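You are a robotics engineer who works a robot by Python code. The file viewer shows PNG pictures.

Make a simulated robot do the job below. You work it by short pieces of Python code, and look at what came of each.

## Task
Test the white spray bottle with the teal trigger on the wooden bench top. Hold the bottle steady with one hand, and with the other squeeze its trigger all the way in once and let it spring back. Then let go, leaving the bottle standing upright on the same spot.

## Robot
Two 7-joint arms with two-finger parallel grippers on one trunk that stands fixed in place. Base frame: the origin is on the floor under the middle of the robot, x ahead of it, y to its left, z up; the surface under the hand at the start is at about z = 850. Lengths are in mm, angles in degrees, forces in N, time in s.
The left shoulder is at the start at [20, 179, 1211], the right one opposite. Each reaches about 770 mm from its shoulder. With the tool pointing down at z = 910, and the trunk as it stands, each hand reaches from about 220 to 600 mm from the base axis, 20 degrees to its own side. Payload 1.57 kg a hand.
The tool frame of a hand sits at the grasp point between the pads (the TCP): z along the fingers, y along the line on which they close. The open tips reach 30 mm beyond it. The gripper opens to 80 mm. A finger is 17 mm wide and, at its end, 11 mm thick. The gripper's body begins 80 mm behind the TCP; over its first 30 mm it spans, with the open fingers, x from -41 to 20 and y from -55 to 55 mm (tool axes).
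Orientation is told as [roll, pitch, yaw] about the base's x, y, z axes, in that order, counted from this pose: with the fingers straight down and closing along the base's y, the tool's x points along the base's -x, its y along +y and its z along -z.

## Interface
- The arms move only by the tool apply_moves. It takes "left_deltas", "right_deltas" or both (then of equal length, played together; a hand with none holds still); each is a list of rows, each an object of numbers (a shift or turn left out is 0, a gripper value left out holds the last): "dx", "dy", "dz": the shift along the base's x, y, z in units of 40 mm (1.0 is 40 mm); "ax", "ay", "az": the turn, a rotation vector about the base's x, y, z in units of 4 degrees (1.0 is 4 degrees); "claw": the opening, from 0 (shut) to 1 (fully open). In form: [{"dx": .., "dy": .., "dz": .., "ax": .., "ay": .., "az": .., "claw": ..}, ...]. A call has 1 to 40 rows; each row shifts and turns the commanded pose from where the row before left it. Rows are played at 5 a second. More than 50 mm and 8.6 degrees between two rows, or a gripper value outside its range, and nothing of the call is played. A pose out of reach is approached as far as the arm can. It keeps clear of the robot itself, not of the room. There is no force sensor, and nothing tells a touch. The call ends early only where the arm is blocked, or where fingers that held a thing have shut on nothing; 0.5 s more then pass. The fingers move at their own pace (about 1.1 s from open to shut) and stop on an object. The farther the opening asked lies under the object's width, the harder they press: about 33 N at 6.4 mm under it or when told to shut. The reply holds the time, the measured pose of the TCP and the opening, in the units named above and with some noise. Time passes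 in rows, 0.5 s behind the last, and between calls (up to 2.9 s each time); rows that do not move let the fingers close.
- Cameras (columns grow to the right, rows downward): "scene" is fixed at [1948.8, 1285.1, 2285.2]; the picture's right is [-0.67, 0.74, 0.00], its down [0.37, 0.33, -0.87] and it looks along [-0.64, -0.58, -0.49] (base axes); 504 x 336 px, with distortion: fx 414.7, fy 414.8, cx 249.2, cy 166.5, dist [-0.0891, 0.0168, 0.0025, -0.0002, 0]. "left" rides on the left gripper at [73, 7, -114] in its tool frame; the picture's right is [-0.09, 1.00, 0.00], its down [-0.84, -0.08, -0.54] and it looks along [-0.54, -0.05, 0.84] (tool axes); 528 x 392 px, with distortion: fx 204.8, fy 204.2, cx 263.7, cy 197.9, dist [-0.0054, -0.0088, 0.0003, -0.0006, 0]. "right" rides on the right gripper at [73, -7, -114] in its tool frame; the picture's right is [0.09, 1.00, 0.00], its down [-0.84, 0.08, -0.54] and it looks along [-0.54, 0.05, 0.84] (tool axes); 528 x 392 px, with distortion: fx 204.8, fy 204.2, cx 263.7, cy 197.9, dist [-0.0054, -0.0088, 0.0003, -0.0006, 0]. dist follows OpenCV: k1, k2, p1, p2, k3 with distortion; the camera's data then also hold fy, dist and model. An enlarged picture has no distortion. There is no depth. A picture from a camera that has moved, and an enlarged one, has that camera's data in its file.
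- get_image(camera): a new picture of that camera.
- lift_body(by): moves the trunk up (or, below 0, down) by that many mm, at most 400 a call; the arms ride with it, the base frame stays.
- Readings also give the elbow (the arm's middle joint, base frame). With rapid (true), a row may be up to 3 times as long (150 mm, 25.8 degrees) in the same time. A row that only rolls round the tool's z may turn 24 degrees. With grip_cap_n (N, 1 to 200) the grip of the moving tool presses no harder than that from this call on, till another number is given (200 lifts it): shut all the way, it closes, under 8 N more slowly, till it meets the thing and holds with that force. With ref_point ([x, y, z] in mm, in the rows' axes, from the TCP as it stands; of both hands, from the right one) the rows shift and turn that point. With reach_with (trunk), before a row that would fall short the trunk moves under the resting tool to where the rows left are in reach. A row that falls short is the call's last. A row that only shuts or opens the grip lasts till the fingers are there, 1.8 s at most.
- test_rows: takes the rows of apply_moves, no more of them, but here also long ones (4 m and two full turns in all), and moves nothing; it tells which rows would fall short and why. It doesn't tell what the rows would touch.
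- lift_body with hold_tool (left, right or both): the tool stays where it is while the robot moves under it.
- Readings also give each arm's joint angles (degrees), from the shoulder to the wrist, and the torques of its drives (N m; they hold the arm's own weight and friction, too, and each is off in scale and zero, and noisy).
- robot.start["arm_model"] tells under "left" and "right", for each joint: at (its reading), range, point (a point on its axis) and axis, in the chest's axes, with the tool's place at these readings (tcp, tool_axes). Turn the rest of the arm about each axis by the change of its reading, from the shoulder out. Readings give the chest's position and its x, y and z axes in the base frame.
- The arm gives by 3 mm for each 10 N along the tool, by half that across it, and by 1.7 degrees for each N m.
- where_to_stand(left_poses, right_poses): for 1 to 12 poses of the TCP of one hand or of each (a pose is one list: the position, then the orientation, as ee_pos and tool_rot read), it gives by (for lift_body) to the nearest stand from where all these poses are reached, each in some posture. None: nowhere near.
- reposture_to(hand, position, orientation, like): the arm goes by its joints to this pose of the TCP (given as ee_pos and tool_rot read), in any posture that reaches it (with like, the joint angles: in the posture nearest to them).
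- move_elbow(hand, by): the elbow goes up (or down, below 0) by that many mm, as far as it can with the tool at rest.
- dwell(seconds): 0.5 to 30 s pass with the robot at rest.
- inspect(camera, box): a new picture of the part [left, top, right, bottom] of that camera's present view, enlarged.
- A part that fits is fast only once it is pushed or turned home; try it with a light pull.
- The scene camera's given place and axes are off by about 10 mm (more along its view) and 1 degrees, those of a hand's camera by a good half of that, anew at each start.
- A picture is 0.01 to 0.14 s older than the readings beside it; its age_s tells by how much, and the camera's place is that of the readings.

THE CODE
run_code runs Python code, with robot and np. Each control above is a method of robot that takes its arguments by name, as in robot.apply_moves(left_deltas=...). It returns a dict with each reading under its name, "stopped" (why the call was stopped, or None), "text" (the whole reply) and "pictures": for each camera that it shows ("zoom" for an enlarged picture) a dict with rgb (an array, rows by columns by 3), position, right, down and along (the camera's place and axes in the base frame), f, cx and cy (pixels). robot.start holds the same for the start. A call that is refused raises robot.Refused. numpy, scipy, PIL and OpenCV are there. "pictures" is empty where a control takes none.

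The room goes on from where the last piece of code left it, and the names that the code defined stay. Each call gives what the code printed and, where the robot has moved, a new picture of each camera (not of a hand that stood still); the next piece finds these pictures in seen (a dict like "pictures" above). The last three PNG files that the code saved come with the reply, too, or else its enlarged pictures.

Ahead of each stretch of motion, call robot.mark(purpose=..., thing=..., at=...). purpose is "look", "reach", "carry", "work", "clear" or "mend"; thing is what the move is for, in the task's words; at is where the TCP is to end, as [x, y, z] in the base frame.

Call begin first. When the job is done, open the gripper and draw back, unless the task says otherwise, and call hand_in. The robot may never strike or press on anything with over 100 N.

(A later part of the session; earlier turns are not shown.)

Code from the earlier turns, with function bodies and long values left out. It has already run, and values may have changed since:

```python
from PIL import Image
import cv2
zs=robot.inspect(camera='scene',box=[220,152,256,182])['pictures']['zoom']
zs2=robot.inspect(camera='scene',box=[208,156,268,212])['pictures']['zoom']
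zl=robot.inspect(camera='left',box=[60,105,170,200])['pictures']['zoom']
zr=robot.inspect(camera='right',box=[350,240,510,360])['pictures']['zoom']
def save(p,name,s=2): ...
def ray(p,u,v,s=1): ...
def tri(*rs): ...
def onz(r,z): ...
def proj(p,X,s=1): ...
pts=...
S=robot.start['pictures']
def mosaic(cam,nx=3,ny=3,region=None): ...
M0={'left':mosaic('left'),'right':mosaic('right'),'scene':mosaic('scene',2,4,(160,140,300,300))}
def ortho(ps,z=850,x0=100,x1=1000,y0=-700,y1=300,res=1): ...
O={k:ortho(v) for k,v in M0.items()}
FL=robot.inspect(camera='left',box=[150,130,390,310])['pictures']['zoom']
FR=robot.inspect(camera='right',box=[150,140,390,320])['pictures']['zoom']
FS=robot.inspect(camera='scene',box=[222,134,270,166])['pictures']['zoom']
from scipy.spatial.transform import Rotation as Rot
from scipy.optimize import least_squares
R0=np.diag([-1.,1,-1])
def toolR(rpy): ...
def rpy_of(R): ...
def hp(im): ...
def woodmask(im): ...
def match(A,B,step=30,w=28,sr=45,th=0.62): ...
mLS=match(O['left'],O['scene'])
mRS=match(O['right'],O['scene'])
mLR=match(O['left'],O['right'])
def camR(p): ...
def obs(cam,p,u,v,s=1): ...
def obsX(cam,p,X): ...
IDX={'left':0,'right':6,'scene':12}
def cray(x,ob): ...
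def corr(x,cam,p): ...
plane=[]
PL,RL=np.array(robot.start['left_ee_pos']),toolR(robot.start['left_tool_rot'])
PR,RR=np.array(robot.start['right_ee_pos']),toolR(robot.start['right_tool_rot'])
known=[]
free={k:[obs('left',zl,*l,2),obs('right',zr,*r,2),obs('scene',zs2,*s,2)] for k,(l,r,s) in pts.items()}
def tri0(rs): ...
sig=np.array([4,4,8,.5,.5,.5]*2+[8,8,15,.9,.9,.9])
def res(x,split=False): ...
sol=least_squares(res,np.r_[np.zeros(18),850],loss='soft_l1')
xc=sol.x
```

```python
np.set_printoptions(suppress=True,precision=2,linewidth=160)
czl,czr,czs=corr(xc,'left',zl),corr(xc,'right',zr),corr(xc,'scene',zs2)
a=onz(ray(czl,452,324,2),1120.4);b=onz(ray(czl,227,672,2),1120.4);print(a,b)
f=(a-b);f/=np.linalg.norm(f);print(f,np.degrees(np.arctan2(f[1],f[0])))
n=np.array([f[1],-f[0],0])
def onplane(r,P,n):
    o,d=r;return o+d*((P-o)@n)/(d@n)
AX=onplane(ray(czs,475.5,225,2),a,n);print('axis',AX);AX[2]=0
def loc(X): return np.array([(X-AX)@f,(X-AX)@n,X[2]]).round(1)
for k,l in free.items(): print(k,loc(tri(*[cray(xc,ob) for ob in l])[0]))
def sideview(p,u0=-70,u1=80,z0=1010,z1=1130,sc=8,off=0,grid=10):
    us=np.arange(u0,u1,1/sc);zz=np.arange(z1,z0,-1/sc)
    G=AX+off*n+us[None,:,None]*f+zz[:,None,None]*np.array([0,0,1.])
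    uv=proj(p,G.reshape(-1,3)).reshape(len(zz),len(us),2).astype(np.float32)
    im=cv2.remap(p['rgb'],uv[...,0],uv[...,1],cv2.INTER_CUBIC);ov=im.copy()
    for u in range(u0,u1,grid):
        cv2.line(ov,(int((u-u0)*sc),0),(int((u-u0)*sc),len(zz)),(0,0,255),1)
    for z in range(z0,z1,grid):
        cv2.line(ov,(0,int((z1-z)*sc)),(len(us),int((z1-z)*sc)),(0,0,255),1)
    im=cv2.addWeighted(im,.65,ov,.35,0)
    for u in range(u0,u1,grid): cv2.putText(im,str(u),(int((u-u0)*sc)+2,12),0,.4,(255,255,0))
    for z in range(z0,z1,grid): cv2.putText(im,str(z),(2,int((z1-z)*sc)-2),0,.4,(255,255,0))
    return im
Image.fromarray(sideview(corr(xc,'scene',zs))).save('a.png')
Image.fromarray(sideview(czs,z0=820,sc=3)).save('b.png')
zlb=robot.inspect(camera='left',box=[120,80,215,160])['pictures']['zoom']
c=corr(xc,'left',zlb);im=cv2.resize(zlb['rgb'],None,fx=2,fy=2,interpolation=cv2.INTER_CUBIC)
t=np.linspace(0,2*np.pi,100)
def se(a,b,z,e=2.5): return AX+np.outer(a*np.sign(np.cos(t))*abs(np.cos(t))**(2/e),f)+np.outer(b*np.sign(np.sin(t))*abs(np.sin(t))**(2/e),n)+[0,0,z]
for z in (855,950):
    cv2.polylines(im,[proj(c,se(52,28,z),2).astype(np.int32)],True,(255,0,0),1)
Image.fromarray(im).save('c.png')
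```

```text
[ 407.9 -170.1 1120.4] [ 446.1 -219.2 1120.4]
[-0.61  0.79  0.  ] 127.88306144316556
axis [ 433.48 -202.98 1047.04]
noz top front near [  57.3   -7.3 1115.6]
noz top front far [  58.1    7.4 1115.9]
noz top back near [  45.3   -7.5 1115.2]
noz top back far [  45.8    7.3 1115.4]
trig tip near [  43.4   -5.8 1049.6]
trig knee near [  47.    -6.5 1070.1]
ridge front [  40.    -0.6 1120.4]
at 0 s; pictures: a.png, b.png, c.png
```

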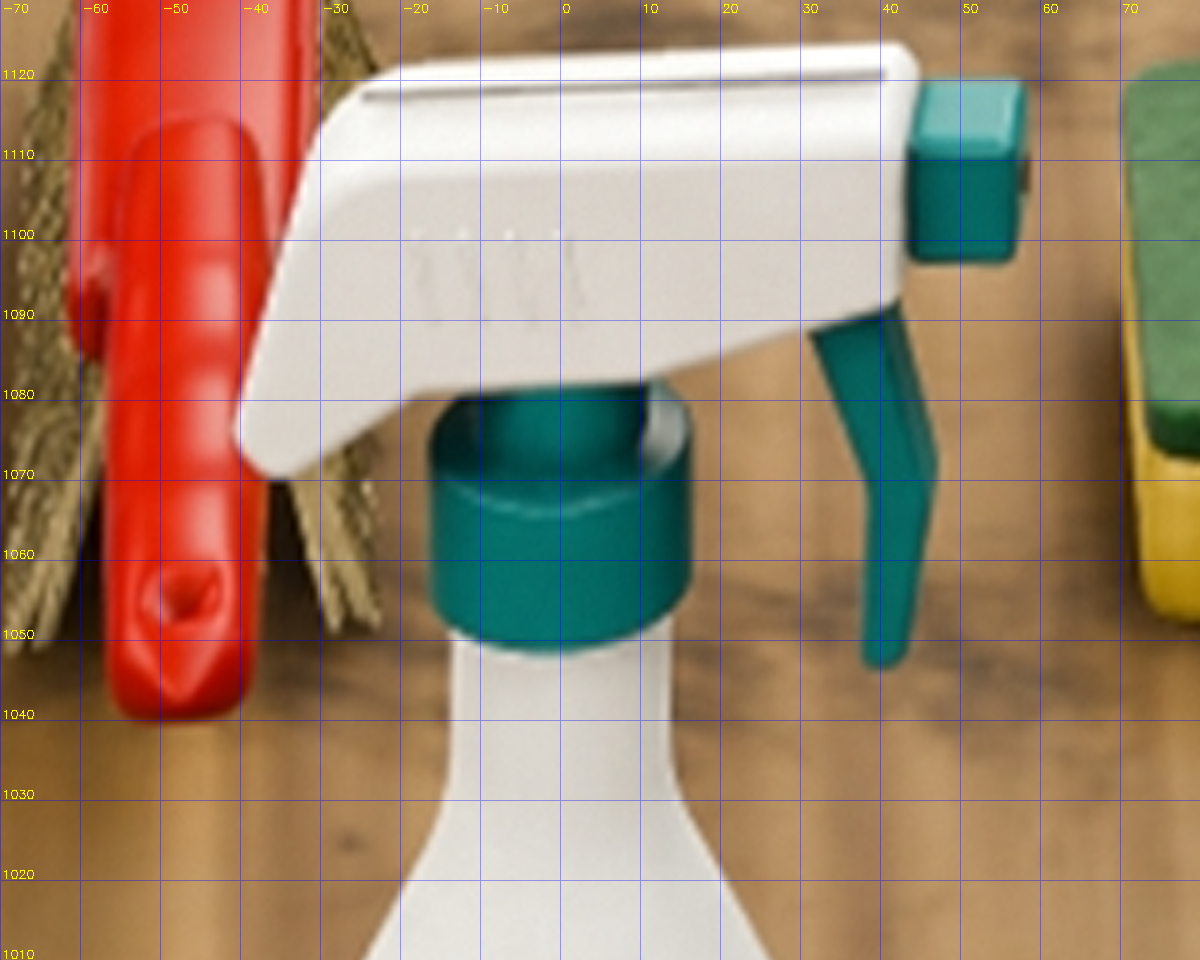

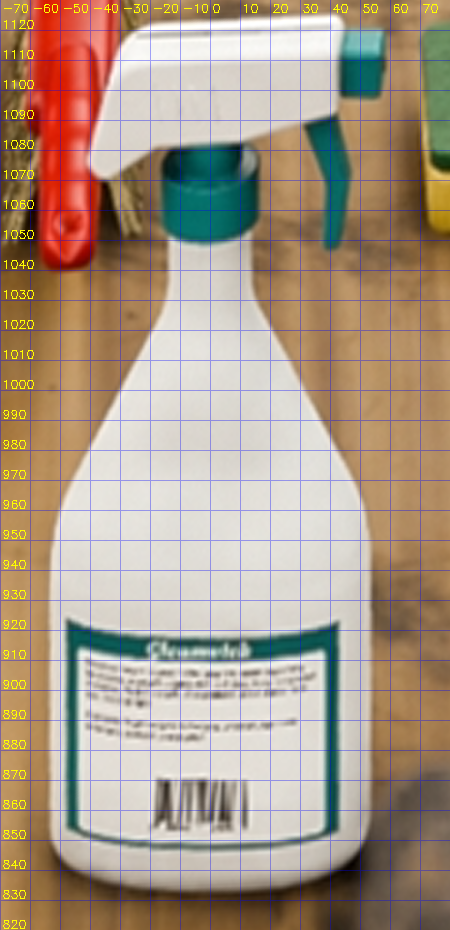

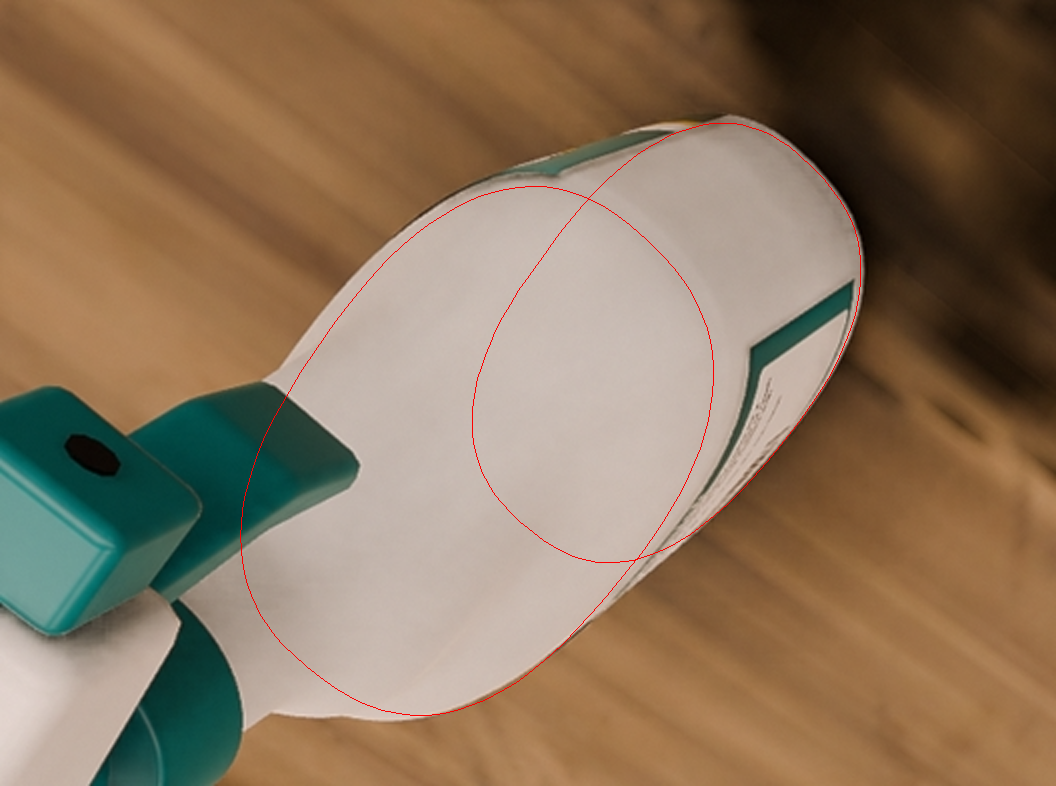

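```python
ez=np.array([0,0,1.])
def W(u,v,z): return AX+u*f+v*n+z*ez
def frame(z,y):
    z=z/np.linalg.norm(z);y=y-z*(y@z);y/=np.linalg.norm(y);return np.stack([np.cross(y,z),y,z],1)
tl=np.radians(25)
RLg=frame(-f*np.cos(tl)-ez*np.sin(tl),n.copy()); RRg=frame(n.copy(),f.copy())
PLg=W(5,0,922); PRg=W(15,-10,1055)
print(rpy_of(RLg),rpy_of(RRg),PLg,PRg)
def ease(N): s=np.linspace(0,1,N+1); return s*s*(3-2*s)
def torows(Ps,Rs,claws=None):
    out=[]
    for i in range(1,len(Ps)):
        d=(Ps[i]-Ps[i-1])/40;a=np.degrees(Rot.from_matrix(Rs[i]@Rs[i-1].T).as_rotvec())/4
        r=dict(dx=float(d[0]),dy=float(d[1]),dz=float(d[2]),ax=float(a[0]),ay=float(a[1]),az=float(a[2]))
        if claws is not None: r['claw']=float(claws[i])
        out.append(r)
    return out
def path(P0,Ra,P1,Rb,N,via=None):
    s=ease(N);rv=Rot.from_matrix(Rb@Ra.T).as_rotvec()
    via=(P0+P1)/2 if via is None else via
    return [(1-k)**2*P0+2*k*(1-k)*via+k*k*P1 for k in s],[Rot.from_rotvec(rv*k).as_matrix()@Ra for k in s]
PLp=PLg-105*RLg[:,2]; PRp=W(15,-75,1055)
pl=path(PL,RL,PLp,RLg,20,via=PLp-50*RLg[:,2]+15*n+30*ez); pr=path(PR,RR,PRp,RRg,20,via=W(8,-135,1060))
rl,rr=torows(*pl),torows(*pr)
rl2,rr2=torows(*path(PLp,RLg,PLg,RLg,8)),torows(*path(PRp,RRg,PRg,RRg,8))
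print(robot.test_rows(left_deltas=rl+rl2,right_deltas=rr+rr2)['text'])
print(robot.where_to_stand(left_poses=[list(PLg)+list(rpy_of(RLg)),list(PLp)+list(rpy_of(RLg))],right_poses=[list(PRg)+list(rpy_of(RRg)),list(PRp)+list(rpy_of(RRg))])['text'])
```

```text
solution.py:74: UserWarning: Gimbal lock detected. Setting third angle to zero since it is not possible to uniquely determine all angles.
[  0.   -65.   -52.12] [ 37.88 -90.     0.  ] [ 430.41 -199.03  922.  ] [ 416.38 -197.28 1055.  ]
right hand would fall short: row 24, 25, 26, 27 (row 24: joint 3, 7 at its end (1 is at the shoulder); short by 11.0 mm and 0.0 degrees; another posture of the arm reaches the last pose; with reach_with the robot looks for a place from which the rows are in reach)
by: 0.0
at 0 s; pictures: scene
```

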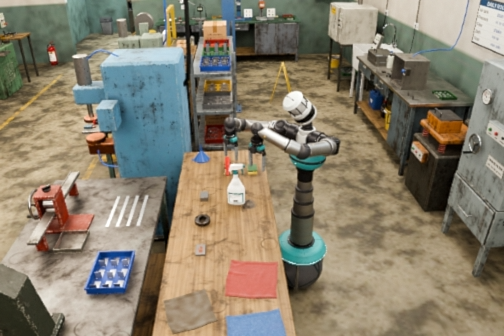

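```python
import warnings; warnings.filterwarnings('ignore')
AM=robot.start['arm_model'];CH=np.array([0,0,1210.8])
def fk(h,q,ch=CH):
    m=AM[h];R=np.eye(3);t=np.zeros(3);P=[];A=[]
    for i in range(7):
        p=np.array(m['point'][i]);a=np.array(m['axis'][i]);a=a/np.linalg.norm(a)
        P.append(R@p+t+ch);A.append(R@a)
        Ri=Rot.from_rotvec(a*np.radians(q[i]-m['at'][i])).as_matrix()
        t=R@(p-Ri@p)+t;R=R@Ri
    return R@np.array(m['tcp'])+t+ch,R@np.array(m['tool_axes']).T,np.array(P),np.array(A)
def ik(h,P,R,q0,w=0.01,ch=CH):
    rg=np.array(AM[h]['range']);q0=np.clip(q0,rg[:,0]+.01,rg[:,1]-.01)
    def r(q):
        p,Rq,_,_=fk(h,q,ch);return np.r_[p-P,200*Rot.from_matrix(Rq@R.T).as_rotvec(),w*(q-q0)]
    s=least_squares(r,q0,bounds=(rg[:,0],rg[:,1]));return s.x,np.linalg.norm(s.fun[:6])
def follow(h,Ps,Rs,q,show=2):
    for i,(P,R) in enumerate(zip(Ps,Rs)):
        q,e=ik(h,P,R,q)
        if i%show==0 or i==len(Ps)-1: print(i,q.round(0),round(e,1),fk(h,q)[2][3].round(0))
    return q
p2=path(PRp,RRg,PRg,RRg,8)
follow('right',pr[0]+p2[0][1:],pr[1]+p2[1][1:],np.array(AM['right']['at']))
p2=path(PLp,RLg,PLg,RLg,8)
follow('left',pl[0]+p2[0][1:],pl[1]+p2[1][1:],np.array(AM['left']['at']))
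rng=np.random.default_rng(0);rg=np.array(AM['right']['range'])
for nm,Rg in (('cam down',RRg),('cam up',frame(n.copy(),-f))):
    print(nm);L=[]
    for k in range(30):
        q,e=ik('right',PRg,Rg,rng.uniform(rg[:,0],rg[:,1]),w=0.001)
        if e<0.5:L.append(np.r_[q,fk('right',q)[2][3]])
    L=np.array(L);print(L[np.argsort(L[:,-1])].round(0))
```

```text
0 [  62.   77.  -38.  113.  -86.  115. -146.] 0.0 [ 103. -459. 1191.]
2 [  60.   79.  -37.  115.  -86.  111. -147.] 0.0 [  94. -462. 1195.]
4 [  57.   86.  -37.  120.  -84.   99. -149.] 0.0 [  65. -468. 1208.]
6 [  55.   96.  -42.  128.  -83.   79. -152.] 0.0 [  22. -471. 1235.]
8 [  57.  106.  -52.  135.  -85.   56. -158.] 0.0 [ -19. -466. 1257.]
10 [  58.  112.  -64.  139.  -89.   33. -164.] 0.0 [ -45. -459. 1266.]
12 [  58.  113.  -76.  140.  -95.   11. -172.] 0.0 [ -50. -458. 1263.]
14 [  51.  110.  -81.  137. -106.   -9. -172.] 0.0 [ -32. -463. 1260.]
16 [  63.  104.  -97.  133. -115.  -20. -172.] 0.0 [ -21. -468. 1228.]
18 [  78.  101. -115.  128. -121.  -27. -172.] 0.0 [ -11. -470. 1205.]
20 [  87.  100. -124.  127. -123.  -30. -172.] 0.0 [  -6. -470. 1196.]
22 [ 102.   99. -137.  126. -123.  -27. -172.] 0.0 [  -3. -470. 1185.]
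24 [ 114.   95. -147.  125. -121.  -25. -172.] 6.5 [  18. -471. 1184.]
26 [ -22.   77.   -5.  124. -125.  -15. -172.] 0.0 [  20. -462. 1136.]
28 [ -15.   75.  -10.  124. -126.  -12. -171.] 0.0 [  25. -459. 1124.]
0 [ 102.    4.  -69.   66.   93. -115.   65.] 0.0 [ 304.  175. 1281.]
2 [ 100.    6.  -69.   71.   92. -113.   66.] 0.0 [ 306.  184. 1273.]
4 [  97.   10.  -69.   84.   89. -108.   69.] 0.0 [ 308.  202. 1254.]
6 [  92.   14.  -70.   98.   83. -101.   72.] 0.0 [ 309.  223. 1228.]
8 [ 86.  18. -73. 111.  72. -93.  73.] 0.0 [ 306.  241. 1199.]
10 [ 80.  21. -78. 121.  58. -85.  73.] 0.0 [ 299.  257. 1169.]
12 [ 74.  24. -84. 126.  41. -76.  71.] 0.0 [ 288.  271. 1138.]
14 [ 68.  26. -89. 127.  25. -66.  69.] 0.0 [ 275.  282. 1111.]
16 [ 64.  28. -92. 126.  13. -57.  67.] 0.0 [ 262.  291. 1090.]
18 [ 61.  29. -93. 123.   5. -50.  66.] 0.0 [ 253.  295. 1077.]
20 [ 59.  29. -93. 122.   2. -47.  65.] 0.0 [ 250.  296. 1073.]
22 [ 59.  27. -93. 118.   2. -46.  65.] 0.0 [ 254.  284. 1070.]
24 [ 59.  21. -93. 109.   2. -42.  65.] 0.0 [ 261.  256. 1063.]
26 [ 58.  15. -93.  99.   2. -38.  65.] 0.0 [ 265.  227. 1059.]
28 [ 58.  12. -93.  94.   2. -36.  65.] 0.0 [ 266.  213. 1057.]
cam down
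[[   1.    2.   32.  124. -102.   74.  128.   52. -202.  921.]
 [  -3.    9.   28.  124.   82.  -65.  -51.   32. -235.  924.]
 [  13.  -13.   45.  124.   70.  -93.  -58.  106. -132.  935.]
 [ -10.   25.   19.  124.   90.  -47.  -49.    3. -309.  949.]
 [ -11.   30.   16.  124.  -88.   41.  131.   -3. -330.  961.]
 [ -12.   30.   16.  124.  -88.   41.  131.   -3. -331.  962.]
 [  27.  -23.   59.  124. -119.  109.  115.  157.  -88.  969.]
 [ -16.   46.    9.  124.  -75.   23.  126.   -8. -391. 1011.]
 [ -17.   49.    7.  124.  108.  -20.  -57.   -7. -400. 1021.]
 [ -18.   66.   -2.  124.   -1.    8.   59.   10. -444. 1088.]
 [ -17.   70.   -5.  124. -149.   -9. -150.   16. -452. 1104.]
 [ -15.   75.  -11.  124. -125.  -13. -172.   26. -459. 1125.]
 [ -15.   75.  -11.  124. -125.  -13. -172.   26. -459. 1125.]
 [ -15.   75.  -11.  124. -125.  -13. -172.   26. -459. 1125.]
 [  27.   85.  -59.  124.   77.   24.   -9.   54. -468. 1175.]
 [  30.   86.  -63.  124.   77.   25.   -9.   55. -468. 1176.]
 [  66.   86. -100.  124.   79.   28.  -10.   62. -468. 1187.]
 [  79.   86. -114.  124. -100.  -29.  169.   64. -468. 1190.]
 [ 104.   84. -141.  124.   82.   32.  -12.   72. -467. 1201.]
 [ -66.   98.   28.  124.  -96.  -34.  168.   78. -466. 1209.]]
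cam up
[[   2.    1.   33.  124.   78.  -75.  127.   54. -198.  921.]
 [  -5.   13.   25.  124.   84.  -60.  130.   23. -255.  928.]
 [ -10.   26.   18.  124.   90.  -45.  131.    1. -315.  953.]
 [ -10.   27.   18.  124.   91.  -44.  131.    0. -317.  954.]
 [  27.  -23.   59.  124.   61. -109.  115.  157.  -88.  969.]
 [  27.  -23.   59.  124. -119.  109.  -65.  157.  -88.  969.]
 [ -13.   35.   14.  124.  -85.   35.  -50.   -6. -351.  975.]
 [ -18.   59.    2.  124.  132.  -11.  104.    1. -429. 1059.]
 [ -18.   65.   -2.  124.   -4.    8. -117.    9. -444. 1086.]
 [ -18.   66.   -2.  124.   -2.    8. -119.   10. -444. 1087.]
 [ -18.   67.   -3.  124.   10.    8. -130.   12. -447. 1093.]
 [  32.   86.  -65.  124. -103.  -25.   -9.   55. -468. 1177.]
 [  35.   86.  -68.  124.   77.   25.  171.   56. -468. 1178.]
 [  55.   86.  -89.  124.   79.   27.  170.   60. -468. 1184.]
 [  57.   86.  -92.  124.   79.   27.  170.   60. -468. 1184.]
 [  68.   86. -103.  124. -100.  -28.  -10.   62. -468. 1187.]
 [  77.   86. -111.  124. -100.  -28.  -11.   64. -468. 1190.]
 [  84.   86. -119.  124.   81.   29.  169.   66. -468. 1192.]
 [  96.   85. -132.  124.  -98.  -30.  -11.   69. -467. 1197.]
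 [ 110.   83. -147.  124.  -97.  -33.  -12.   75. -466. 1205.]]
at 0 s; pictures: none, as the robot has not moved
```

```python
RRg=frame(n.copy(),-f)
q0=np.array(AM['right']['at'])
q1,e=ik('right',PRp,RRg,np.array([45,90,-65,127,-100,-28,-10.]));print(q1,e,fk('right',q1)[2][3])
N=30
def ease(N,a=0.25):
    t=(np.arange(N)+.5)/N;v=np.minimum(1,np.minimum(t,1-t)/a);v=np.sin(v*np.pi/2);return np.r_[0,np.cumsum(v)/v.sum()]
s=ease(N)
J=[fk('right',q0+(q1-q0)*k) for k in s]
for j in J[::3]: print(loc(j[0]),j[1][:,2])
pr=path(PR,RR,PRp,RRg,N,via=W(8,-135,1060))
pl=path(PL,RL,PLp,RLg,N,via=PLp-50*RLg[:,2]+15*n+30*ez)
p2=path(PRp,RRg,PRg,RRg,8);rr2=torows(*p2)
prJ=(pr[0],[RR]+[j[1] for j in J[1:-1]]+[RRg])
for nm,p in (('slerp',pr),('joint',prJ)):
    print(nm);follow('right',p[0]+p2[0][1:],p[1]+p2[1][1:],q0,3)
    rr=torows(*p);print('max turn',max(4*np.linalg.norm([r['ax'],r['ay'],r['az']]) for r in rr))
    print(robot.test_rows(left_deltas=torows(*pl)+rl2,right_deltas=rr+rr2)['text'])
```

```text
[  33.59   98.03  -75.98  126.74 -113.39  -37.11    0.71] 0.0019336312000408577 [  18.2  -471.39 1225.83]
[ -45.5 -177.9 1096.4] [ 0.  0. -1.]
[ -48.1 -165.  1085.9] [ 0.05  0.03 -1.  ]
[ -54.6 -133.6 1061.2] [ 0.18  0.09 -0.98]
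[ -60.6 -100.  1036.8] [ 0.34  0.17 -0.92]
[ -62.   -73.1 1019.7] [ 0.49  0.25 -0.84]
[ -57.4  -54.  1010.5] [ 0.61  0.33 -0.72]
[ -46.4  -43.6 1009.3] [ 0.7   0.42 -0.57]
[ -29.7  -42.8 1016.1] [ 0.76  0.5  -0.41]
[  -9.2  -52.2 1030.6] [ 0.79  0.57 -0.22]
[   8.3  -67.4 1047.5] [ 0.79  0.61 -0.06]
[  15.  -75. 1055.] [ 0.79  0.61 -0.  ]
slerp
0 [  62.   77.  -38.  113.  -86.  115. -146.] 0.0 [ 103. -459. 1191.]
3 [  61.   77.  -37.  111.  -83.  113. -143.] 0.0 [ 102. -459. 1190.]
6 [  58.   79.  -37.  106.  -75.  108. -136.] 0.0 [  95. -461. 1190.]
9 [  52.   82.  -38.  103.  -64.   98. -129.] 0.0 [  78. -466. 1194.]
12 [  46.   88.  -41.  101.  -51.   85. -125.] 0.0 [  56. -470. 1206.]
15 [  41.   94.  -47.  103.  -35.   70. -126.] 0.0 [  36. -471. 1221.]
18 [  39.   98.  -56.  106.  -17.   57. -130.] 0.0 [  22. -471. 1233.]
21 [  39.  100.  -66.  112.    3.   46. -138.] 0.0 [  13. -470. 1238.]
24 [  42.  100.  -77.  118.   28.   38. -152.] 0.0 [   9. -471. 1233.]
27 [  45.   99.  -84.  124.   54.   35. -170.] 0.0 [  10. -471. 1224.]
30 [  86.  100. -124.  127.   57.   30. -172.] 0.0 [  -6. -470. 1197.]
33 [ 114.   98. -147.  126.   57.   25. -172.] 2.2 [   6. -470. 1179.]
36 [ -25.   77.   -3.  125.   55.   16. -172.] 0.0 [  18. -463. 1139.]
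38 [ -15.   75.  -10.  124.   53.   12. -171.] 0.0 [  25. -459. 1124.]
max turn 6.243905145903908
right hand would fall short: row 34, 35, 36, 37 (row 34: joint 3, 7 at its end (1 is at the shoulder); short by 11.0 mm and 0.0 degrees; another posture of the arm reaches the last pose; with reach_with the robot looks for a place from which the rows are in reach)
joint
0 [  62.   77.  -38.  113.  -86.  115. -146.] 0.0 [ 103. -459. 1191.]
3 [  60.   80.  -37.  115.  -85.  110. -140.] 0.0 [  91. -463. 1196.]
6 [  56.   88.  -38.  121.  -83.   94. -125.] 0.0 [  55. -470. 1214.]
9 [  55.   99.  -43.  128.  -82.   74. -108.] 0.0 [  12. -470. 1241.]
12 [ 55. 106. -52. 134. -83.  54. -92.] 0.0 [ -20. -465. 1260.]
15 [ 56. 111. -61. 138. -85.  35. -78.] 0.0 [ -40. -460. 1268.]
18 [ 56. 113. -71. 139. -85.  17. -67.] 0.0 [ -47. -458. 1267.]
21 [ 73. 110. -93. 137. -65.   8. -78.] 0.0 [ -52. -462. 1231.]
24 [ 113.  114. -132.  133.  -41.   12.  -94.] 0.0 [ -63. -454. 1155.]
27 [ 123.  113. -147.  129.    6.   15. -130.] 0.0 [ -52. -453. 1136.]
30 [ 116.  106. -147.  127.   39.   22. -157.] 0.0 [ -30. -463. 1160.]
33 [ 114.   98. -147.  126.   57.   25. -172.] 2.2 [   6. -470. 1179.]
36 [ -25.   77.   -3.  125.   55.   16. -172.] 0.0 [  18. -463. 1139.]
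38 [ -15.   75.  -10.  124.   53.   12. -171.] 0.0 [  25. -459. 1124.]
max turn 7.247232462596601
right hand would fall short: row 34, 35, 36, 37 (row 34: joint 3, 7 at its end (1 is at the shoulder); short by 12.0 mm and 0.0 degrees; another posture of the arm reaches the last pose; with reach_with the robot looks for a place from which the rows are in reach)
at 0 s; pictures: scene
```

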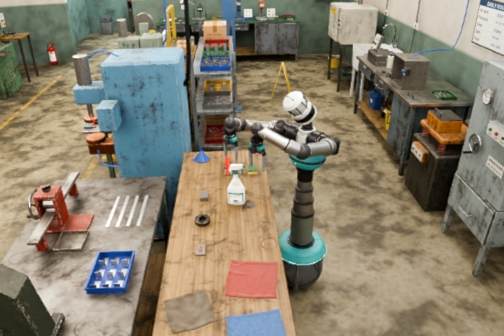

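```python
RRg=frame(n.copy(),f.copy())
yawg=np.degrees(np.arctan2(n[1],n[0]))
N=24;s=ease(N)
pl=path(PL,RL,PLp,RLg,N,via=PLp-50*RLg[:,2]+15*n+30*ez)
p2=path(PRp,RRg,PRg,RRg,8);rr2=torows(*p2)
cand={}
for A in (18,26,34):
    Ps=path(PR,RR,PRp,RRg,N,via=W(-15,-125,1065))[0]
    Rs=[RR]+[toolR([0,-90*k,yawg*k+A*np.sin(np.pi*k)]) for k in s[1:]]
    print(A);follow('right',Ps+p2[0][1:],Rs+p2[1][1:],q0,2)
    rr=torows(Ps,Rs);cand[A]=(Ps,Rs);print('max turn',max(4*np.linalg.norm([r['ax'],r['ay'],r['az']]) for r in rr))
    print(robot.test_rows(left_deltas=torows(*pl)+rl2,right_deltas=rr+rr2)['text'])
# clearance of finger points from a coarse bottle model
zz=np.arange(850,1076,4.);aa=np.interp(zz,[850,950,970,1030,1056,1057,1075],[53,53,48,14,14,16.5,16.5]);bb=np.interp(zz,[850,950,970,1030,1056,1057,1075],[30,30,29,14,14,16.5,16.5])
BP=np.vstack([se(a_,b_,z_) for a_,b_,z_ in zip(aa,bb,zz)]+[[W(u,v,z)] for u in range(-42,60,4) for v in (-14,0,14) for z in range(1077,1123,5)]+[[W(46,v,z)] for v in(-7,7) for z in range(1048,1090,4)])
from scipy.spatial import cKDTree
T=cKDTree(BP)
GP=np.array([[x,y,z] for x in(-8.5,8.5) for y in(-55,-40,40,55) for z in range(-80,31,5)]+[[x,y,z] for x in range(-41,21,10) for y in range(-55,56,10) for z in(-80,-110)]+[[x,y,z] for x in(50,73,95) for y in(-30,0,30) for z in(-95,-135)])
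print([round(T.query(P+GP@R.T)[0].min()) for P,R in zip(*pl)])
print([round(T.query(P+GP@R.T)[0].min()) for P,R in zip(*cand[26])])
print([round(cKDTree(P+GP@R.T).query(P2+GP@R2.T)[0].min()) for P,R,P2,R2 in zip(*cand[26],*pl)], cKDTree(PLg+GP@RLg.T).query(PRg+GP@RRg.T)[0].min())
```

```text
18
0 [  62.   77.  -38.  113.  -86.  115. -146.] 0.0 [ 103. -459. 1191.]
2 [  61.   79.  -37.  115.  -86.  112. -148.] 0.0 [  96. -461. 1194.]
4 [  58.   84.  -37.  120.  -86.  102. -154.] 0.0 [  74. -467. 1204.]
6 [  55.   92.  -40.  125.  -85.   85. -163.] 0.0 [  38. -471. 1225.]
8 [ 150.   99. -132.  129.  -89.   83. -172.] 2.2 [  23. -470. 1178.]
10 [  87.  100.  -78.  135.  -90.   61. -172.] 21.7 [  -5. -471. 1218.]
12 [  -6.  145.  -36.  130. -125.  -26. -133.] 0.0 [  66. -360. 1436.]
14 [  -2.  134.  -39.  130. -125.  -26. -142.] 0.0 [  47. -402. 1399.]
16 [   3.  123.  -42.  129. -124.  -27. -150.] 0.0 [  33. -433. 1356.]
18 [   8.  114.  -48.  129. -120.  -29. -161.] 0.0 [  24. -453. 1313.]
20 [  12.  107.  -54.  128. -114.  -34. -172.] 0.0 [  24. -465. 1275.]
22 [  61.   99.  -99.  127. -121.  -30. -172.] 0.0 [   0. -471. 1216.]
24 [  87.  100. -124.  127. -123.  -30. -172.] 0.0 [  -6. -470. 1196.]
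26 [ 106.   99. -141.  126. -123.  -26. -172.] 0.0 [  -2. -470. 1182.]
28 [ 114.   95. -147.  125. -121.  -25. -172.] 6.5 [  18. -471. 1184.]
30 [ -25.   77.   -3.  125. -125.  -16. -172.] 0.0 [  18. -463. 1138.]
32 [ -15.   75.  -10.  124. -127.  -12. -171.] 0.0 [  25. -458. 1124.]
max turn 6.2952690709555705
right hand would fall short: row 9, 10, 11, 12, 13, 14, 15, 17 (row 9: joint 7 at its end (1 is at the shoulder); short by 6.0 mm and 5.0 degrees; another posture of the arm reaches the last pose; with reach_with the robot looks for a place from which the rows are in reach)
26
0 [  62.   77.  -38.  113.  -86.  115. -146.] 0.0 [ 103. -459. 1191.]
2 [  61.   79.  -37.  115.  -86.  112. -149.] 0.0 [  96. -461. 1194.]
4 [  58.   84.  -37.  120.  -86.  102. -157.] 0.0 [  73. -467. 1204.]
6 [  55.   92.  -40.  124.  -83.   85. -169.] 0.0 [  37. -471. 1225.]
8 [ 167.  100. -147.  130.  -90.   86. -172.] 20.0 [  35. -469. 1171.]
10 [  49.  103.  -45.  136.  -90.   53. -172.] 42.8 [  -1. -468. 1256.]
12 [  -6.  142.  -35.  125. -141.  -31. -124.] 0.0 [  66. -372. 1426.]
14 [  -3.  132.  -37.  124. -141.  -31. -131.] 0.0 [  52. -408. 1390.]
16 [   2.  122.  -40.  124. -139.  -31. -138.] 0.0 [  37. -437. 1348.]
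18 [   9.  112.  -47.  125. -133.  -31. -149.] 0.0 [  24. -456. 1305.]
20 [  15.  106.  -55.  126. -122.  -33. -165.] 0.0 [  21. -466. 1269.]
22 [  50.   99.  -89.  127. -120.  -32. -172.] 0.0 [   6. -471. 1223.]
24 [  87.  100. -124.  127. -123.  -30. -172.] 0.0 [  -6. -470. 1196.]
26 [ 106.   99. -141.  126. -123.  -26. -172.] 0.0 [  -2. -470. 1182.]
28 [ 114.   95. -147.  125. -121.  -25. -172.] 6.5 [  18. -471. 1184.]
30 [ -25.   77.   -3.  125. -125.  -16. -172.] 0.0 [  18. -463. 1138.]
32 [ -15.   75.  -10.  124. -127.  -12. -171.] 0.0 [  25. -458. 1124.]
max turn 7.094475539031009
right hand would fall short: row 7, 8, 9, 10, 11, 12, 13, 14, 15 (row 7: joint 7 at its end (1 is at the shoulder); short by 4.0 mm and 3.0 degrees; another posture of the arm reaches the last pose; with reach_with the robot looks for a place from which the rows are in reach)
34
0 [  62.   77.  -38.  113.  -86.  115. -146.] 0.0 [ 103. -459. 1191.]
2 [  61.   79.  -37.  115.  -86.  112. -150.] 0.0 [  96. -461. 1194.]
4 [  57.   84.  -37.  119.  -86.  101. -160.] 0.0 [  73. -467. 1204.]
6 [ 165.   92. -147.  124.  -85.   89. -172.] 5.1 [  44. -471. 1207.]
8 [ 165.   97. -147.  131.  -89.   84. -172.] 37.9 [  38. -470. 1186.]
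10 [  -8.  147.  -32.  122. -155.  -33. -109.] 0.0 [  75. -350. 1441.]
12 [  -6.  137.  -32.  120. -157.  -35. -115.] 0.0 [  64. -390. 1409.]
14 [  -3.  127.  -34.  119. -156.  -37. -121.] 0.0 [  53. -420. 1374.]
16 [   1.  118.  -37.  119. -154.  -36. -127.] 0.0 [  39. -444. 1335.]
18 [  10.  110.  -46.  121. -146.  -34. -138.] 0.0 [  25. -459. 1295.]
20 [  18.  104.  -57.  124. -130.  -33. -158.] 0.0 [  19. -467. 1263.]
22 [  39.   99.  -79.  126. -120.  -34. -172.] 0.0 [  12. -471. 1229.]
24 [  87.  100. -124.  127. -123.  -30. -172.] 0.0 [  -6. -470. 1197.]
26 [ 106.   99. -141.  126. -123.  -26. -172.] 0.0 [  -2. -470. 1182.]
28 [ 114.   95. -147.  125. -121.  -25. -172.] 6.5 [  18. -471. 1184.]
30 [ -25.   77.   -3.  125. -125.  -16. -172.] 0.0 [  18. -463. 1138.]
32 [ -15.   75.  -10.  124. -127.  -12. -171.] 0.0 [  25. -458. 1124.]
max turn 7.963030267416944
right hand would fall short: row 7, 8, 9, 10, 11, 12, 13, 14, 15 (row 7: joint 7 at its end (1 is at the shoulder); short by 7.0 mm and 8.0 degrees; another posture of the arm reaches the last pose; with reach_with the robot looks for a place from which the rows are in reach)
[71, 70, 65, 58, 51, 46, 39, 34, 30, 31, 36, 41, 42, 46, 52, 52, 47, 43, 40, 38, 36, 35, 34, 34, 33]
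[112, 112, 113, 114, 115, 113, 110, 108, 106, 102, 98, 91, 83, 76, 69, 62, 56, 51, 46, 43, 39, 37, 35, 34, 34]
[215, 213, 208, 201, 193, 186, 181, 166, 153, 141, 129, 119, 108, 98, 89, 82, 76, 69, 65, 65, 67, 70, 74, 76, 77] 44.39136845738052
at 0 s; pictures: scene
```

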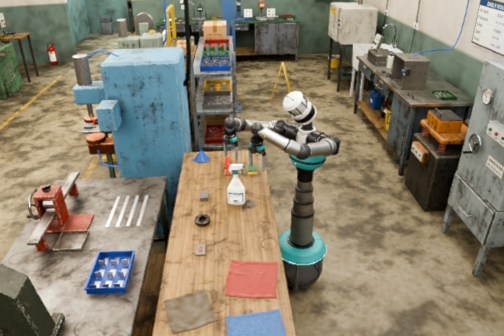

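```python
cand={}
for A in (-20,-30,-40):
    Ps=path(PR,RR,PRp,RRg,N,via=W(-15,-125,1065))[0]
    Rs=[RR]+[toolR([0,-90*k,yawg*k+A*np.sin(np.pi*k)]) for k in s[1:]]
    print(A);follow('right',Ps+p2[0][1:],Rs+p2[1][1:],q0,2)
    rr=torows(Ps,Rs);cand[A]=(Ps,Rs);print('max turn',max(4*np.linalg.norm([r['ax'],r['ay'],r['az']]) for r in rr),'sum',sum(4*np.linalg.norm([r['ax'],r['ay'],r['az']]) for r in rr))
    print(robot.test_rows(left_deltas=torows(*pl)+rl2,right_deltas=rr+rr2)['text'])
Ps=path(PR,RR,PRp,RRg,N,via=W(5,-125,1065))[0]
Rs=[RR]+[toolR([0,-90*(1-(1-k)**1.5),yawg*k**4]) for k in s[1:]]
follow('right',Ps+p2[0][1:],Rs+p2[1][1:],q0,2)
rr=torows(Ps,Rs);cand['m']=(Ps,Rs);print('max turn',max(4*np.linalg.norm([r['ax'],r['ay'],r['az']]) for r in rr),'sum',sum(4*np.linalg.norm([r['ax'],r['ay'],r['az']]) for r in rr))
print(robot.test_rows(left_deltas=torows(*pl)+rl2,right_deltas=rr+rr2)['text'])
```

```text
-20
0 [  62.   77.  -38.  113.  -86.  115. -146.] 0.0 [ 103. -459. 1191.]
2 [  61.   78.  -37.  115.  -87.  112. -145.] 0.0 [  96. -461. 1193.]
4 [  58.   83.  -37.  121.  -88.  103. -142.] 0.0 [  77. -466. 1202.]
6 [  56.   89.  -38.  129.  -92.   91. -137.] 0.0 [  52. -470. 1216.]
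8 [  54.   95.  -41.  136.  -99.   79. -131.] 0.0 [  29. -471. 1230.]
10 [  53.   99.  -46.  143. -110.   68. -124.] 0.0 [  10. -470. 1243.]
12 [  97.   99.  -92.  144. -118.   63. -128.] 15.7 [   0. -471. 1207.]
14 [ 151.  117. -142.  144. -124.   66. -149.] 25.1 [ -18. -446. 1097.]
16 [ 154.  136. -145.  144. -124.   59. -171.] 20.7 [ -45. -395. 1024.]
18 [ 138.  131. -145.  144. -126.   33. -172.] 2.5 [ -81. -410. 1063.]
20 [ 119.  116. -142.  137. -125.    1. -172.] 0.0 [ -67. -449. 1138.]
22 [ 109.  106. -140.  130. -132.  -19. -165.] 0.0 [ -34. -464. 1169.]
24 [ 108.  104. -142.  127. -133.  -25. -163.] 0.0 [ -22. -466. 1173.]
26 [ 113.  101. -146.  126. -127.  -24. -169.] 0.0 [  -7. -468. 1174.]
28 [ 114.   95. -147.  125. -121.  -25. -172.] 6.5 [  18. -471. 1184.]
30 [ -25.   77.   -3.  125. -125.  -16. -172.] 0.0 [  18. -463. 1138.]
32 [ -15.   75.  -10.  124. -127.  -12. -171.] 0.0 [  25. -458. 1124.]
max turn 6.487129750383922 sum 105.97773989533376
right hand would fall short: row 11, 12, 13, 14, 15, 16, 17 (row 11: joint 4 at its end (1 is at the shoulder); short by 5.0 mm and 4.0 degrees; another posture of the arm reaches the last pose; with reach_with the robot looks for a place from which the rows are in reach)
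-30
0 [  62.   77.  -38.  113.  -86.  115. -146.] 0.0 [ 103. -459. 1191.]
2 [  61.   78.  -37.  115.  -87.  112. -144.] 0.0 [  97. -461. 1193.]
4 [  58.   83.  -37.  121.  -88.  104. -139.] 0.0 [  79. -466. 1201.]
6 [  56.   87.  -38.  129.  -93.   94. -130.] 0.0 [  58. -469. 1212.]
8 [  54.   91.  -40.  137. -102.   85. -120.] 0.0 [  44. -471. 1220.]
10 [  56.   93.  -47.  144. -114.   80. -113.] 3.0 [  37. -471. 1223.]
12 [ 127.   93. -120.  144. -122.   75. -115.] 23.7 [  36. -471. 1205.]
14 [ 152.  106. -147.  144. -131.   68. -128.] 38.3 [  11. -464. 1144.]
16 [ 144.  122. -145.  144. -137.   49. -148.] 36.5 [ -44. -435. 1084.]
18 [ 120.  116. -139.  144. -164.   23. -127.] 14.6 [ -66. -449. 1136.]
20 [ 122.  118. -145.  139. -164.    5. -134.] 0.0 [ -72. -444. 1126.]
22 [ 119.  111. -147.  130. -145.  -14. -154.] 0.0 [ -47. -457. 1146.]
24 [ 116.  106. -147.  127. -141.  -22. -157.] 0.0 [ -30. -463. 1160.]
26 [ 114.  101. -147.  126. -128.  -24. -169.] 0.0 [  -8. -468. 1173.]
28 [ 114.   95. -147.  125. -121.  -25. -172.] 6.5 [  18. -471. 1184.]
30 [ -25.   77.   -3.  125. -125.  -16. -172.] 0.0 [  18. -463. 1138.]
32 [ -15.   75.  -10.  124. -127.  -12. -171.] 0.0 [  25. -458. 1124.]
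max turn 7.521541063158644 sum 115.67770546071465
right hand would fall short: row 11, 12, 13, 14, 15, 16, 17, 18, 19 (row 11: joint 4 at its end (1 is at the shoulder); short by 6.0 mm and 4.0 degrees; another posture of the arm reaches the last pose; with reach_with the robot looks for a place from which the rows are in reach)
-40
0 [  62.   77.  -38.  113.  -86.  115. -146.] 0.0 [ 103. -459. 1191.]
2 [  61.   78.  -37.  115.  -87.  112. -144.] 0.0 [  97. -461. 1193.]
4 [  58.   82.  -37.  121.  -89.  104. -135.] 0.0 [  80. -465. 1200.]
6 [  56.   86.  -38.  130.  -95.   96. -123.] 0.0 [  65. -468. 1208.]
8 [  54.   87.  -39.  138. -105.   93. -111.] 0.0 [  61. -469. 1208.]
10 [  58.   86.  -47.  144. -117.   92. -102.] 4.2 [  67. -468. 1204.]
12 [ 130.   83. -126.  144. -124.   83.  -96.] 25.8 [  75. -465. 1236.]
14 [ 145.   84. -147.  144. -135.   73.  -98.] 45.2 [  66. -467. 1234.]
16 [ 139.  109. -147.  144. -151.   51. -123.] 50.5 [ -15. -459. 1135.]
18 [ 129.  120. -147.  144. -164.   28. -130.] 26.3 [ -67. -439. 1109.]
20 [ 125.  121. -147.  141. -164.   10. -136.] 1.2 [ -77. -437. 1112.]
22 [ 115.  109. -145.  131. -132.  -15. -166.] 0.0 [ -43. -460. 1156.]
24 [ 112.  105. -144.  127. -136.  -24. -161.] 0.0 [ -25. -465. 1168.]
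26 [ 114.  101. -147.  126. -128.  -24. -169.] 0.0 [  -8. -468. 1173.]
28 [ 114.   95. -147.  125. -121.  -25. -172.] 6.5 [  18. -471. 1184.]
30 [ -25.   77.   -3.  125. -125.  -16. -172.] 0.0 [  18. -463. 1138.]
32 [ -15.   75.  -10.  124. -127.  -12. -171.] 0.0 [  25. -458. 1124.]
max turn 8.647457533385152 sum 128.0332458586697
right hand would fall short: row 11, 12, 13, 14, 15, 16, 17, 18, 19, 20 (row 11: joint 4 at its end (1 is at the shoulder); short by 6.0 mm and 4.0 degrees; another posture of the arm reaches the last pose; with reach_with the robot looks for a place from which the rows are in reach)
0 [  62.   77.  -38.  113.  -86.  115. -146.] 0.0 [ 103. -459. 1191.]
2 [  60.   80.  -37.  116.  -86.  110. -146.] 0.0 [  92. -462. 1196.]
4 [  57.   87.  -38.  124.  -88.   96. -144.] 0.0 [  58. -469. 1213.]
6 [  56.   98.  -43.  135.  -93.   77. -139.] 0.0 [  15. -470. 1239.]
8 [  57.  105.  -51.  144. -107.   61. -131.] 0.3 [ -16. -466. 1256.]
10 [ 121.  106. -112.  144. -115.   64. -139.] 22.7 [ -24. -466. 1172.]
12 [ 163.  136. -143.  144. -123.   76. -165.] 36.3 [ -16. -394. 1015.]
14 [ 149.  140. -143.  144. -126.   51. -172.] 36.4 [ -69. -380. 1018.]
16 [ 126.  125. -145.  144. -164.   21. -135.] 23.7 [ -90. -427. 1101.]
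18 [ 127.  127. -147.  144. -164.   15. -138.] 7.3 [ -97. -421. 1094.]
20 [ 123.  121. -147.  137. -129.   -3. -172.] 8.3 [ -81. -438. 1118.]
22 [ 115.  108. -147.  130. -130.  -19. -168.] 0.0 [ -39. -460. 1156.]
Traceback (most recent call last):
  File "code12", line 11, in <module>
    follow('right',Ps+p2[0][1:],Rs+p2[1][1:],q0,2)
    ~~~~~~^^^^^^^^^^^^^^^^^^^^^^^^^^^^^^^^^^^^^^^^
  File "code9", line 19, in follow
    q,e=ik(h,P,R,q)
        ~~^^^^^^^^^
  File "code9", line 16, in ik
    s=least_squares(r,q0,bounds=(rg[:,0],rg[:,1]));return s.x,np.linalg.norm(s.fun[:6])
  File "code9", line 15, in r
    p,Rq,_,_=fk(h,q,ch);return np.r_[p-P,200*Rot.from_matrix(Rq@R.T).as_rotvec(),w*(q-q0)]
                                             ~~~~~~~~~~~~~~~^^^^^^^^
numpy.linalg.LinAlgError: SVD did not converge
at 0 s; pictures: scene
```

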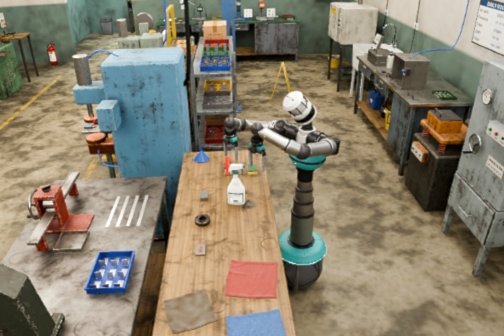

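```python
RRg=frame(n.copy(),-f)
N=32;s=ease(N,0.15)
p2=path(PRp,RRg,PRg,RRg,5);p3=path(PRg,RRg,PRg-15*f+10*n,RRg,3);rr2=torows(*p2)+torows(*p3)
cand={}
for e_ in (1,1.15):
  for A in (-15,-12,-9,-6,-3,0,3,6,9):
    via=W(0,-135,1065);Ps=[(1-k)**2*PR+2*k*(1-k)*via+k*k*PRp for k in s]
    Rs=[RR]+[toolR([0,-90*k,yawg*k+A*np.sin(np.pi*k)])@Rot.from_euler('z',180*(1-max(0,1-k)**e_),degrees=True).as_matrix() for k in s[1:]]
    rr=torows(Ps,Rs);cand[e_,A]=(Ps,Rs);tn=[4*np.linalg.norm([r['ax'],r['ay'],r['az']]) for r in rr]
    q=q0
    for P,R in zip(Ps+p2[0][1:],Rs+p2[1][1:]): q,e=ik('right',P,R,q)
    print(e_,A,round(max(tn),1),round(sum(tn)),q.round(0),robot.test_rows(right_deltas=rr+rr2)['text'][:150].replace('\n',' '))
```

```text
1 -15 7.2 194 [ 162.  147. -147.  130.  -83.   53.  -42.] right hand would fall short: row 14, 15, 16, 17, 18 (row 14: joint 4 at its end (1 is at the shoulder); short by 4.0 mm and 6.0 degrees; another postu
1 -12 7.1 192 [ 162.  147. -147.  130.  -83.   53.  -42.] right hand would fall short: row 15, 16, 19 (row 15: joint 4 at its end (1 is at the shoulder); short by 4.0 mm and 3.0 degrees; another posture of th
1 -9 7.1 189 [ 162.  147. -147.  130.  -83.   53.  -42.] right hand would fall short: row 15, 16, 18 (row 15: joint 4 at its end (1 is at the shoulder); short by 4.0 mm and 3.0 degrees; another posture of th
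1 -6 7.0 186 [ -15.   75.  -10.  124.   54.   12. -171.] right hand would fall short: row 16, 18 (row 16: joint 4 at its end (1 is at the shoulder); short by 4.0 mm and 3.0 degrees; another posture of the ar
1 -3 7.0 184 [  90.   85. -126.  124.  -99.  -30.  -11.] right hand would fall short: row 19 (row 19: joint 4 at its end (1 is at the shoulder); short by 6.0 mm and 6.0 degrees; another posture of the arm re
1 0 7.0 182 [  75.   86. -110.  124. -100.  -28.  -11.] every row is in reach
1 3 7.0 180 [  50.   86.  -84.  124. -102.  -26.  -10.] every row is in reach
1 6 7.0 178 [ -15.   75.  -10.  124.   54.   12. -171.] right hand would fall short: row 34, 35, 36, 37 (row 34: joint 3, 7 at its end (1 is at the shoulder); short by 5.0 mm and 0.0 degrees; another postur
1 9 7.0 176 [ -15.   75.  -10.  124.   54.   12. -171.] right hand would fall short: row 34, 35, 36, 37 (row 34: joint 3, 7 at its end (1 is at the shoulder); short by 5.0 mm and 0.0 degrees; another postur
1.15 -15 8.0 196 [ 162.  147. -147.  130.  -83.   53.  -42.] right hand would fall short: row 14, 15, 16, 17 (row 14: joint 4 at its end (1 is at the shoulder); short by 4.0 mm and 6.0 degrees; another posture o
1.15 -12 7.7 193 [ 162.  147. -147.  130.  -83.   53.  -42.] right hand would fall short: row 15, 16, 19 (row 15: joint 4 at its end (1 is at the shoulder); short by 4.0 mm and 3.0 degrees; another posture of th
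1.15 -9 7.4 190 [ 162.  147. -147.  130.  -83.   53.  -42.] right hand would fall short: row 15, 16, 18 (row 15: joint 4 at its end (1 is at the shoulder); short by 4.0 mm and 3.0 degrees; another posture of th
1.15 -6 7.1 187 [ -15.   75.  -10.  124.   54.   12. -171.] right hand would fall short: row 16, 18 (row 16: joint 4 at its end (1 is at the shoulder); short by 4.0 mm and 3.0 degrees; another posture of the ar
1.15 -3 6.9 184 [  92.   85. -128.  124.  -99.  -30.  -11.] right hand would fall short: row 19 (row 19: joint 4 at its end (1 is at the shoulder); short by 6.0 mm and 6.0 degrees; another posture of the arm re
1.15 0 6.6 182 [  77.   86. -112.  124. -100.  -28.  -11.] every row is in reach
1.15 3 6.5 180 [  51.   86.  -85.  124. -101.  -26.  -10.] every row is in reach
1.15 6 6.5 178 [ -15.   75.  -10.  124.   54.   12. -171.] right hand would fall short: row 34, 35, 36, 37 (row 34: joint 3, 7 at its end (1 is at the shoulder); short by 5.0 mm and 0.0 degrees; another postur
1.15 9 6.6 176 [ -15.   75.  -10.  124.   54.   12. -171.] right hand would fall short: row 34, 35, 36, 37 (row 34: joint 3, 7 at its end (1 is at the shoulder); short by 5.0 mm and 0.0 degrees; another postur
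at 0 s; pictures: scene
```

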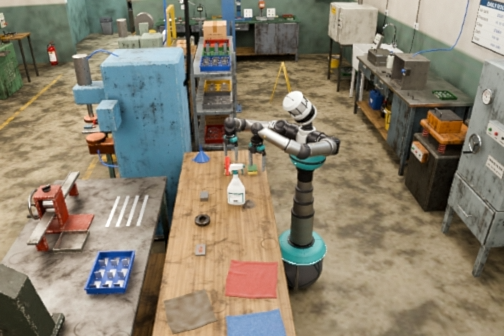

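```python
N=30;s=ease(N,0.15);A=2
via=W(0,-135,1065);Ps=[(1-k)**2*PR+2*k*(1-k)*via+k*k*PRp for k in s]
Rs=[RR]+[toolR([0,-90*k,yawg*k+A*np.sin(np.pi*k)])@Rot.from_euler('z',180*k,degrees=True).as_matrix() for k in s[1:]]
pr=(Ps,Rs);rr=torows(*pr)
follow('right',Ps+p2[0][1:],Rs+p2[1][1:],q0,2)
pl=path(PL,RL,PLp,RLg,N,via=PLp-65*RLg[:,2]+25*n+30*ez);rl=torows(*pl)
print(max(4*np.linalg.norm([r['ax'],r['ay'],r['az']]) for r in rr))
print(robot.test_rows(left_deltas=rl+rl2,right_deltas=rr+rr2)['text'])
print([round(T.query(P+GP@R.T)[0].min()) for P,R in zip(*pl)])
print([round(T.query(P+GP@R.T)[0].min()) for P,R in zip(*pr)])
print([round(cKDTree(P+GP@R.T).query(P2+GP@R2.T)[0].min()) for P,R,P2,R2 in zip(*pr,*pl)], cKDTree(PLg+GP@RLg.T).query(PRg+GP@RRg.T)[0].min())
```

```text
0 [  62.   77.  -38.  113.  -86.  115. -146.] 0.0 [ 103. -459. 1191.]
2 [  61.   79.  -37.  115.  -86.  112. -142.] 0.0 [  96. -461. 1194.]
4 [  58.   83.  -37.  120.  -87.  103. -133.] 0.0 [  75. -466. 1203.]
6 [  56.   90.  -38.  126.  -87.   92. -121.] 0.0 [  48. -470. 1218.]
8 [  55.   96.  -42.  131.  -88.   79. -110.] 0.0 [  22. -471. 1235.]
10 [ 55. 102. -47. 135. -90.  66. -99.] 0.0 [  -2. -468. 1250.]
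12 [ 56. 107. -52. 138. -93.  53. -88.] 0.0 [ -22. -465. 1260.]
14 [ 57. 110. -59. 141. -97.  42. -76.] 0.0 [ -37. -461. 1265.]
16 [  59.  112.  -66.  142. -101.   30.  -65.] 0.0 [ -47. -459. 1265.]
18 [  61.  113.  -75.  142. -107.   20.  -53.] 0.0 [ -52. -459. 1259.]
20 [  66.  112.  -84.  141. -111.   11.  -42.] 0.0 [ -54. -460. 1247.]
22 [  69.  110.  -93.  139. -109.    1.  -36.] 0.0 [ -50. -462. 1236.]
24 [  63.  107.  -93.  136. -110.  -11.  -26.] 0.0 [ -34. -465. 1237.]
26 [  59.  103.  -95.  132. -114.  -22.  -13.] 0.0 [ -16. -469. 1230.]
28 [  57.  100.  -96.  128. -116.  -31.   -1.] 0.0 [   1. -471. 1220.]
30 [  56.   98.  -96.  127. -117.  -34.    3.] 0.0 [   8. -472. 1215.]
32 [  58.   93.  -95.  126. -111.  -31.   -2.] 0.0 [  27. -472. 1203.]
34 [  59.   88.  -94.  124. -103.  -28.   -8.] 0.0 [  53. -469. 1189.]
35 [  59.   86.  -94.  124. -101.  -27.  -10.] 0.0 [  60. -468. 1185.]
7.434364963043031
every row is in reach
[71, 70, 67, 63, 59, 54, 51, 47, 43, 40, 37, 36, 38, 42, 46, 48, 49, 52, 56, 56, 52, 48, 44, 41, 39, 37, 36, 35, 34, 33, 33]
[112, 112, 111, 110, 103, 96, 90, 85, 80, 76, 72, 67, 63, 60, 59, 57, 55, 54, 53, 52, 52, 51, 50, 48, 47, 44, 41, 38, 36, 34, 34]
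[215, 214, 212, 210, 208, 200, 191, 180, 170, 160, 152, 145, 141, 138, 137, 138, 137, 130, 115, 101, 86, 73, 64, 60, 55, 56, 60, 66, 72, 76, 77] 39.9546545150573
at 0 s; pictures: scene
```

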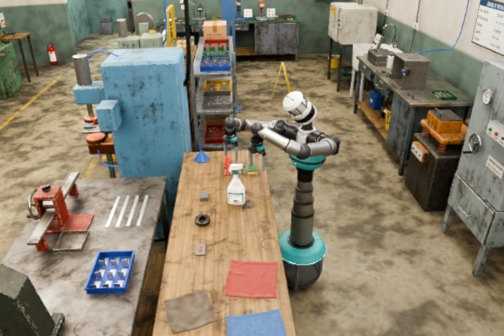

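```python
robot.mark(purpose='reach',thing='white spray bottle',at=[float(v) for v in PLp])
r1=robot.apply_moves(left_deltas=rl,right_deltas=rr)
print(r1['text'])
def st(r,h): return np.array(r[h+'_ee_pos']),toolR(r[h+'_tool_rot'])
def err(r,h,P,R):
    p,Rm=st(r,h);print(h,loc(p),'aim',loc(P),np.degrees(Rot.from_matrix(Rm@R.T).as_rotvec()),r[h+'_gripper_width'])
err(r1,'left',PLp,RLg);err(r1,'right',PRp,RRg)
```

```text
time: 6.4
left_ee_pos: [372.5, -124.8, 965.5]
left_tool_rot: [-0.2, -64.9, -52.0]
left_gripper_width: 79.9
left_joint angles: [65.7, 28.0, -99.6, 121.9, -0.2, -47.4, 73.6]
left_joint torques: [9.85, -2.59, 6.76, 2.76, -0.68, 0.2, -0.12]
left_elbow: [261.1, 291.6, 1094.0]
right_ee_pos: [365.3, -238.0, 1054.4]
right_tool_rot: [130.9, 89.9, -11.0]
right_gripper_width: 80.0
right_joint angles: [52.2, 97.7, -92.9, 126.4, -116.8, -34.8, 3.2]
right_joint torques: [3.47, 5.87, 4.82, 1.74, 0.1, -0.82, -0.07]
right_elbow: [10.0, -473.1, 1213.8]
left joints allow a turn about the tool's z of: [310.0, -190.0]
right joints allow a turn about the tool's z of: [170.0, -180.0]
trunk travel left (down, up): [-264.0, 306.0]
chest position: [-0.6, 0.7, 1210.2]
chest axes: [[1.0, 0.0, 0.0], [0.0, 1.0, 0.0], [0.0, 0.0, 1.0]]
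left [ 99.1  -0.1 965.5] aim [100.2  -0.  966.4] [ 0.03  0.13 -0.06] 79.9
right [  14.2  -75.3 1054.4] aim [  15.  -75. 1055.] [-0.02 -0.1   0.22] 80.0
at 6 s; pictures: scene, right, left
```

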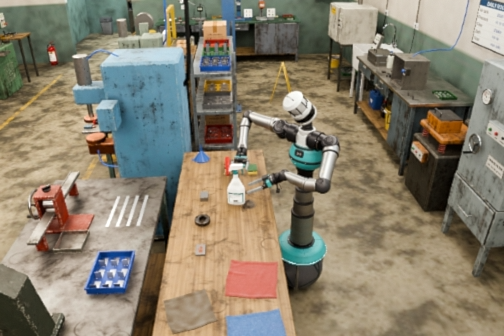

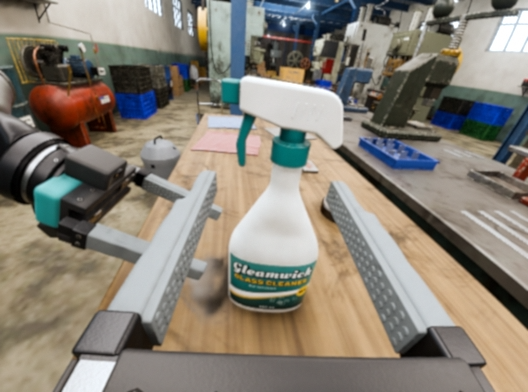

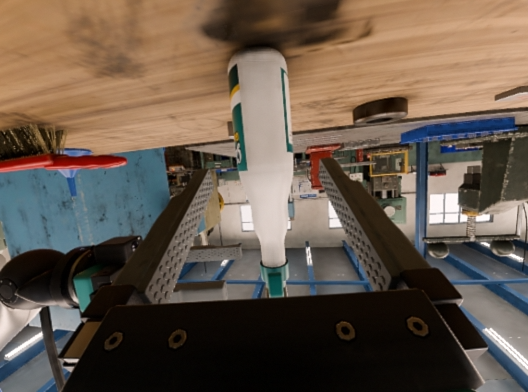

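```python
zr1=robot.inspect(camera='right',box=[205,65,365,185])['pictures']['zoom']
zl1=robot.inspect(camera='left',box=[100,35,440,300])['pictures']['zoom']
Image.fromarray(sideview(corr(xc,'right',zr1))).save('a.png')
c=corr(xc,'left',zl1);im=cv2.resize(zl1['rgb'],None,fx=2.5,fy=2.5,interpolation=cv2.INTER_CUBIC)
for a_,b_,z in ((53,30,858),(53,30,920),(53,30,950),(16.3,16.3,1057)):
    cv2.polylines(im,[proj(c,se(a_,b_,z,2.5 if a_>20 else 2),2.5).astype(np.int32)],True,(255,0,0),1)
Image.fromarray(im).save('b.png')
```

```text
at 6 s; pictures: a.png, b.png
```

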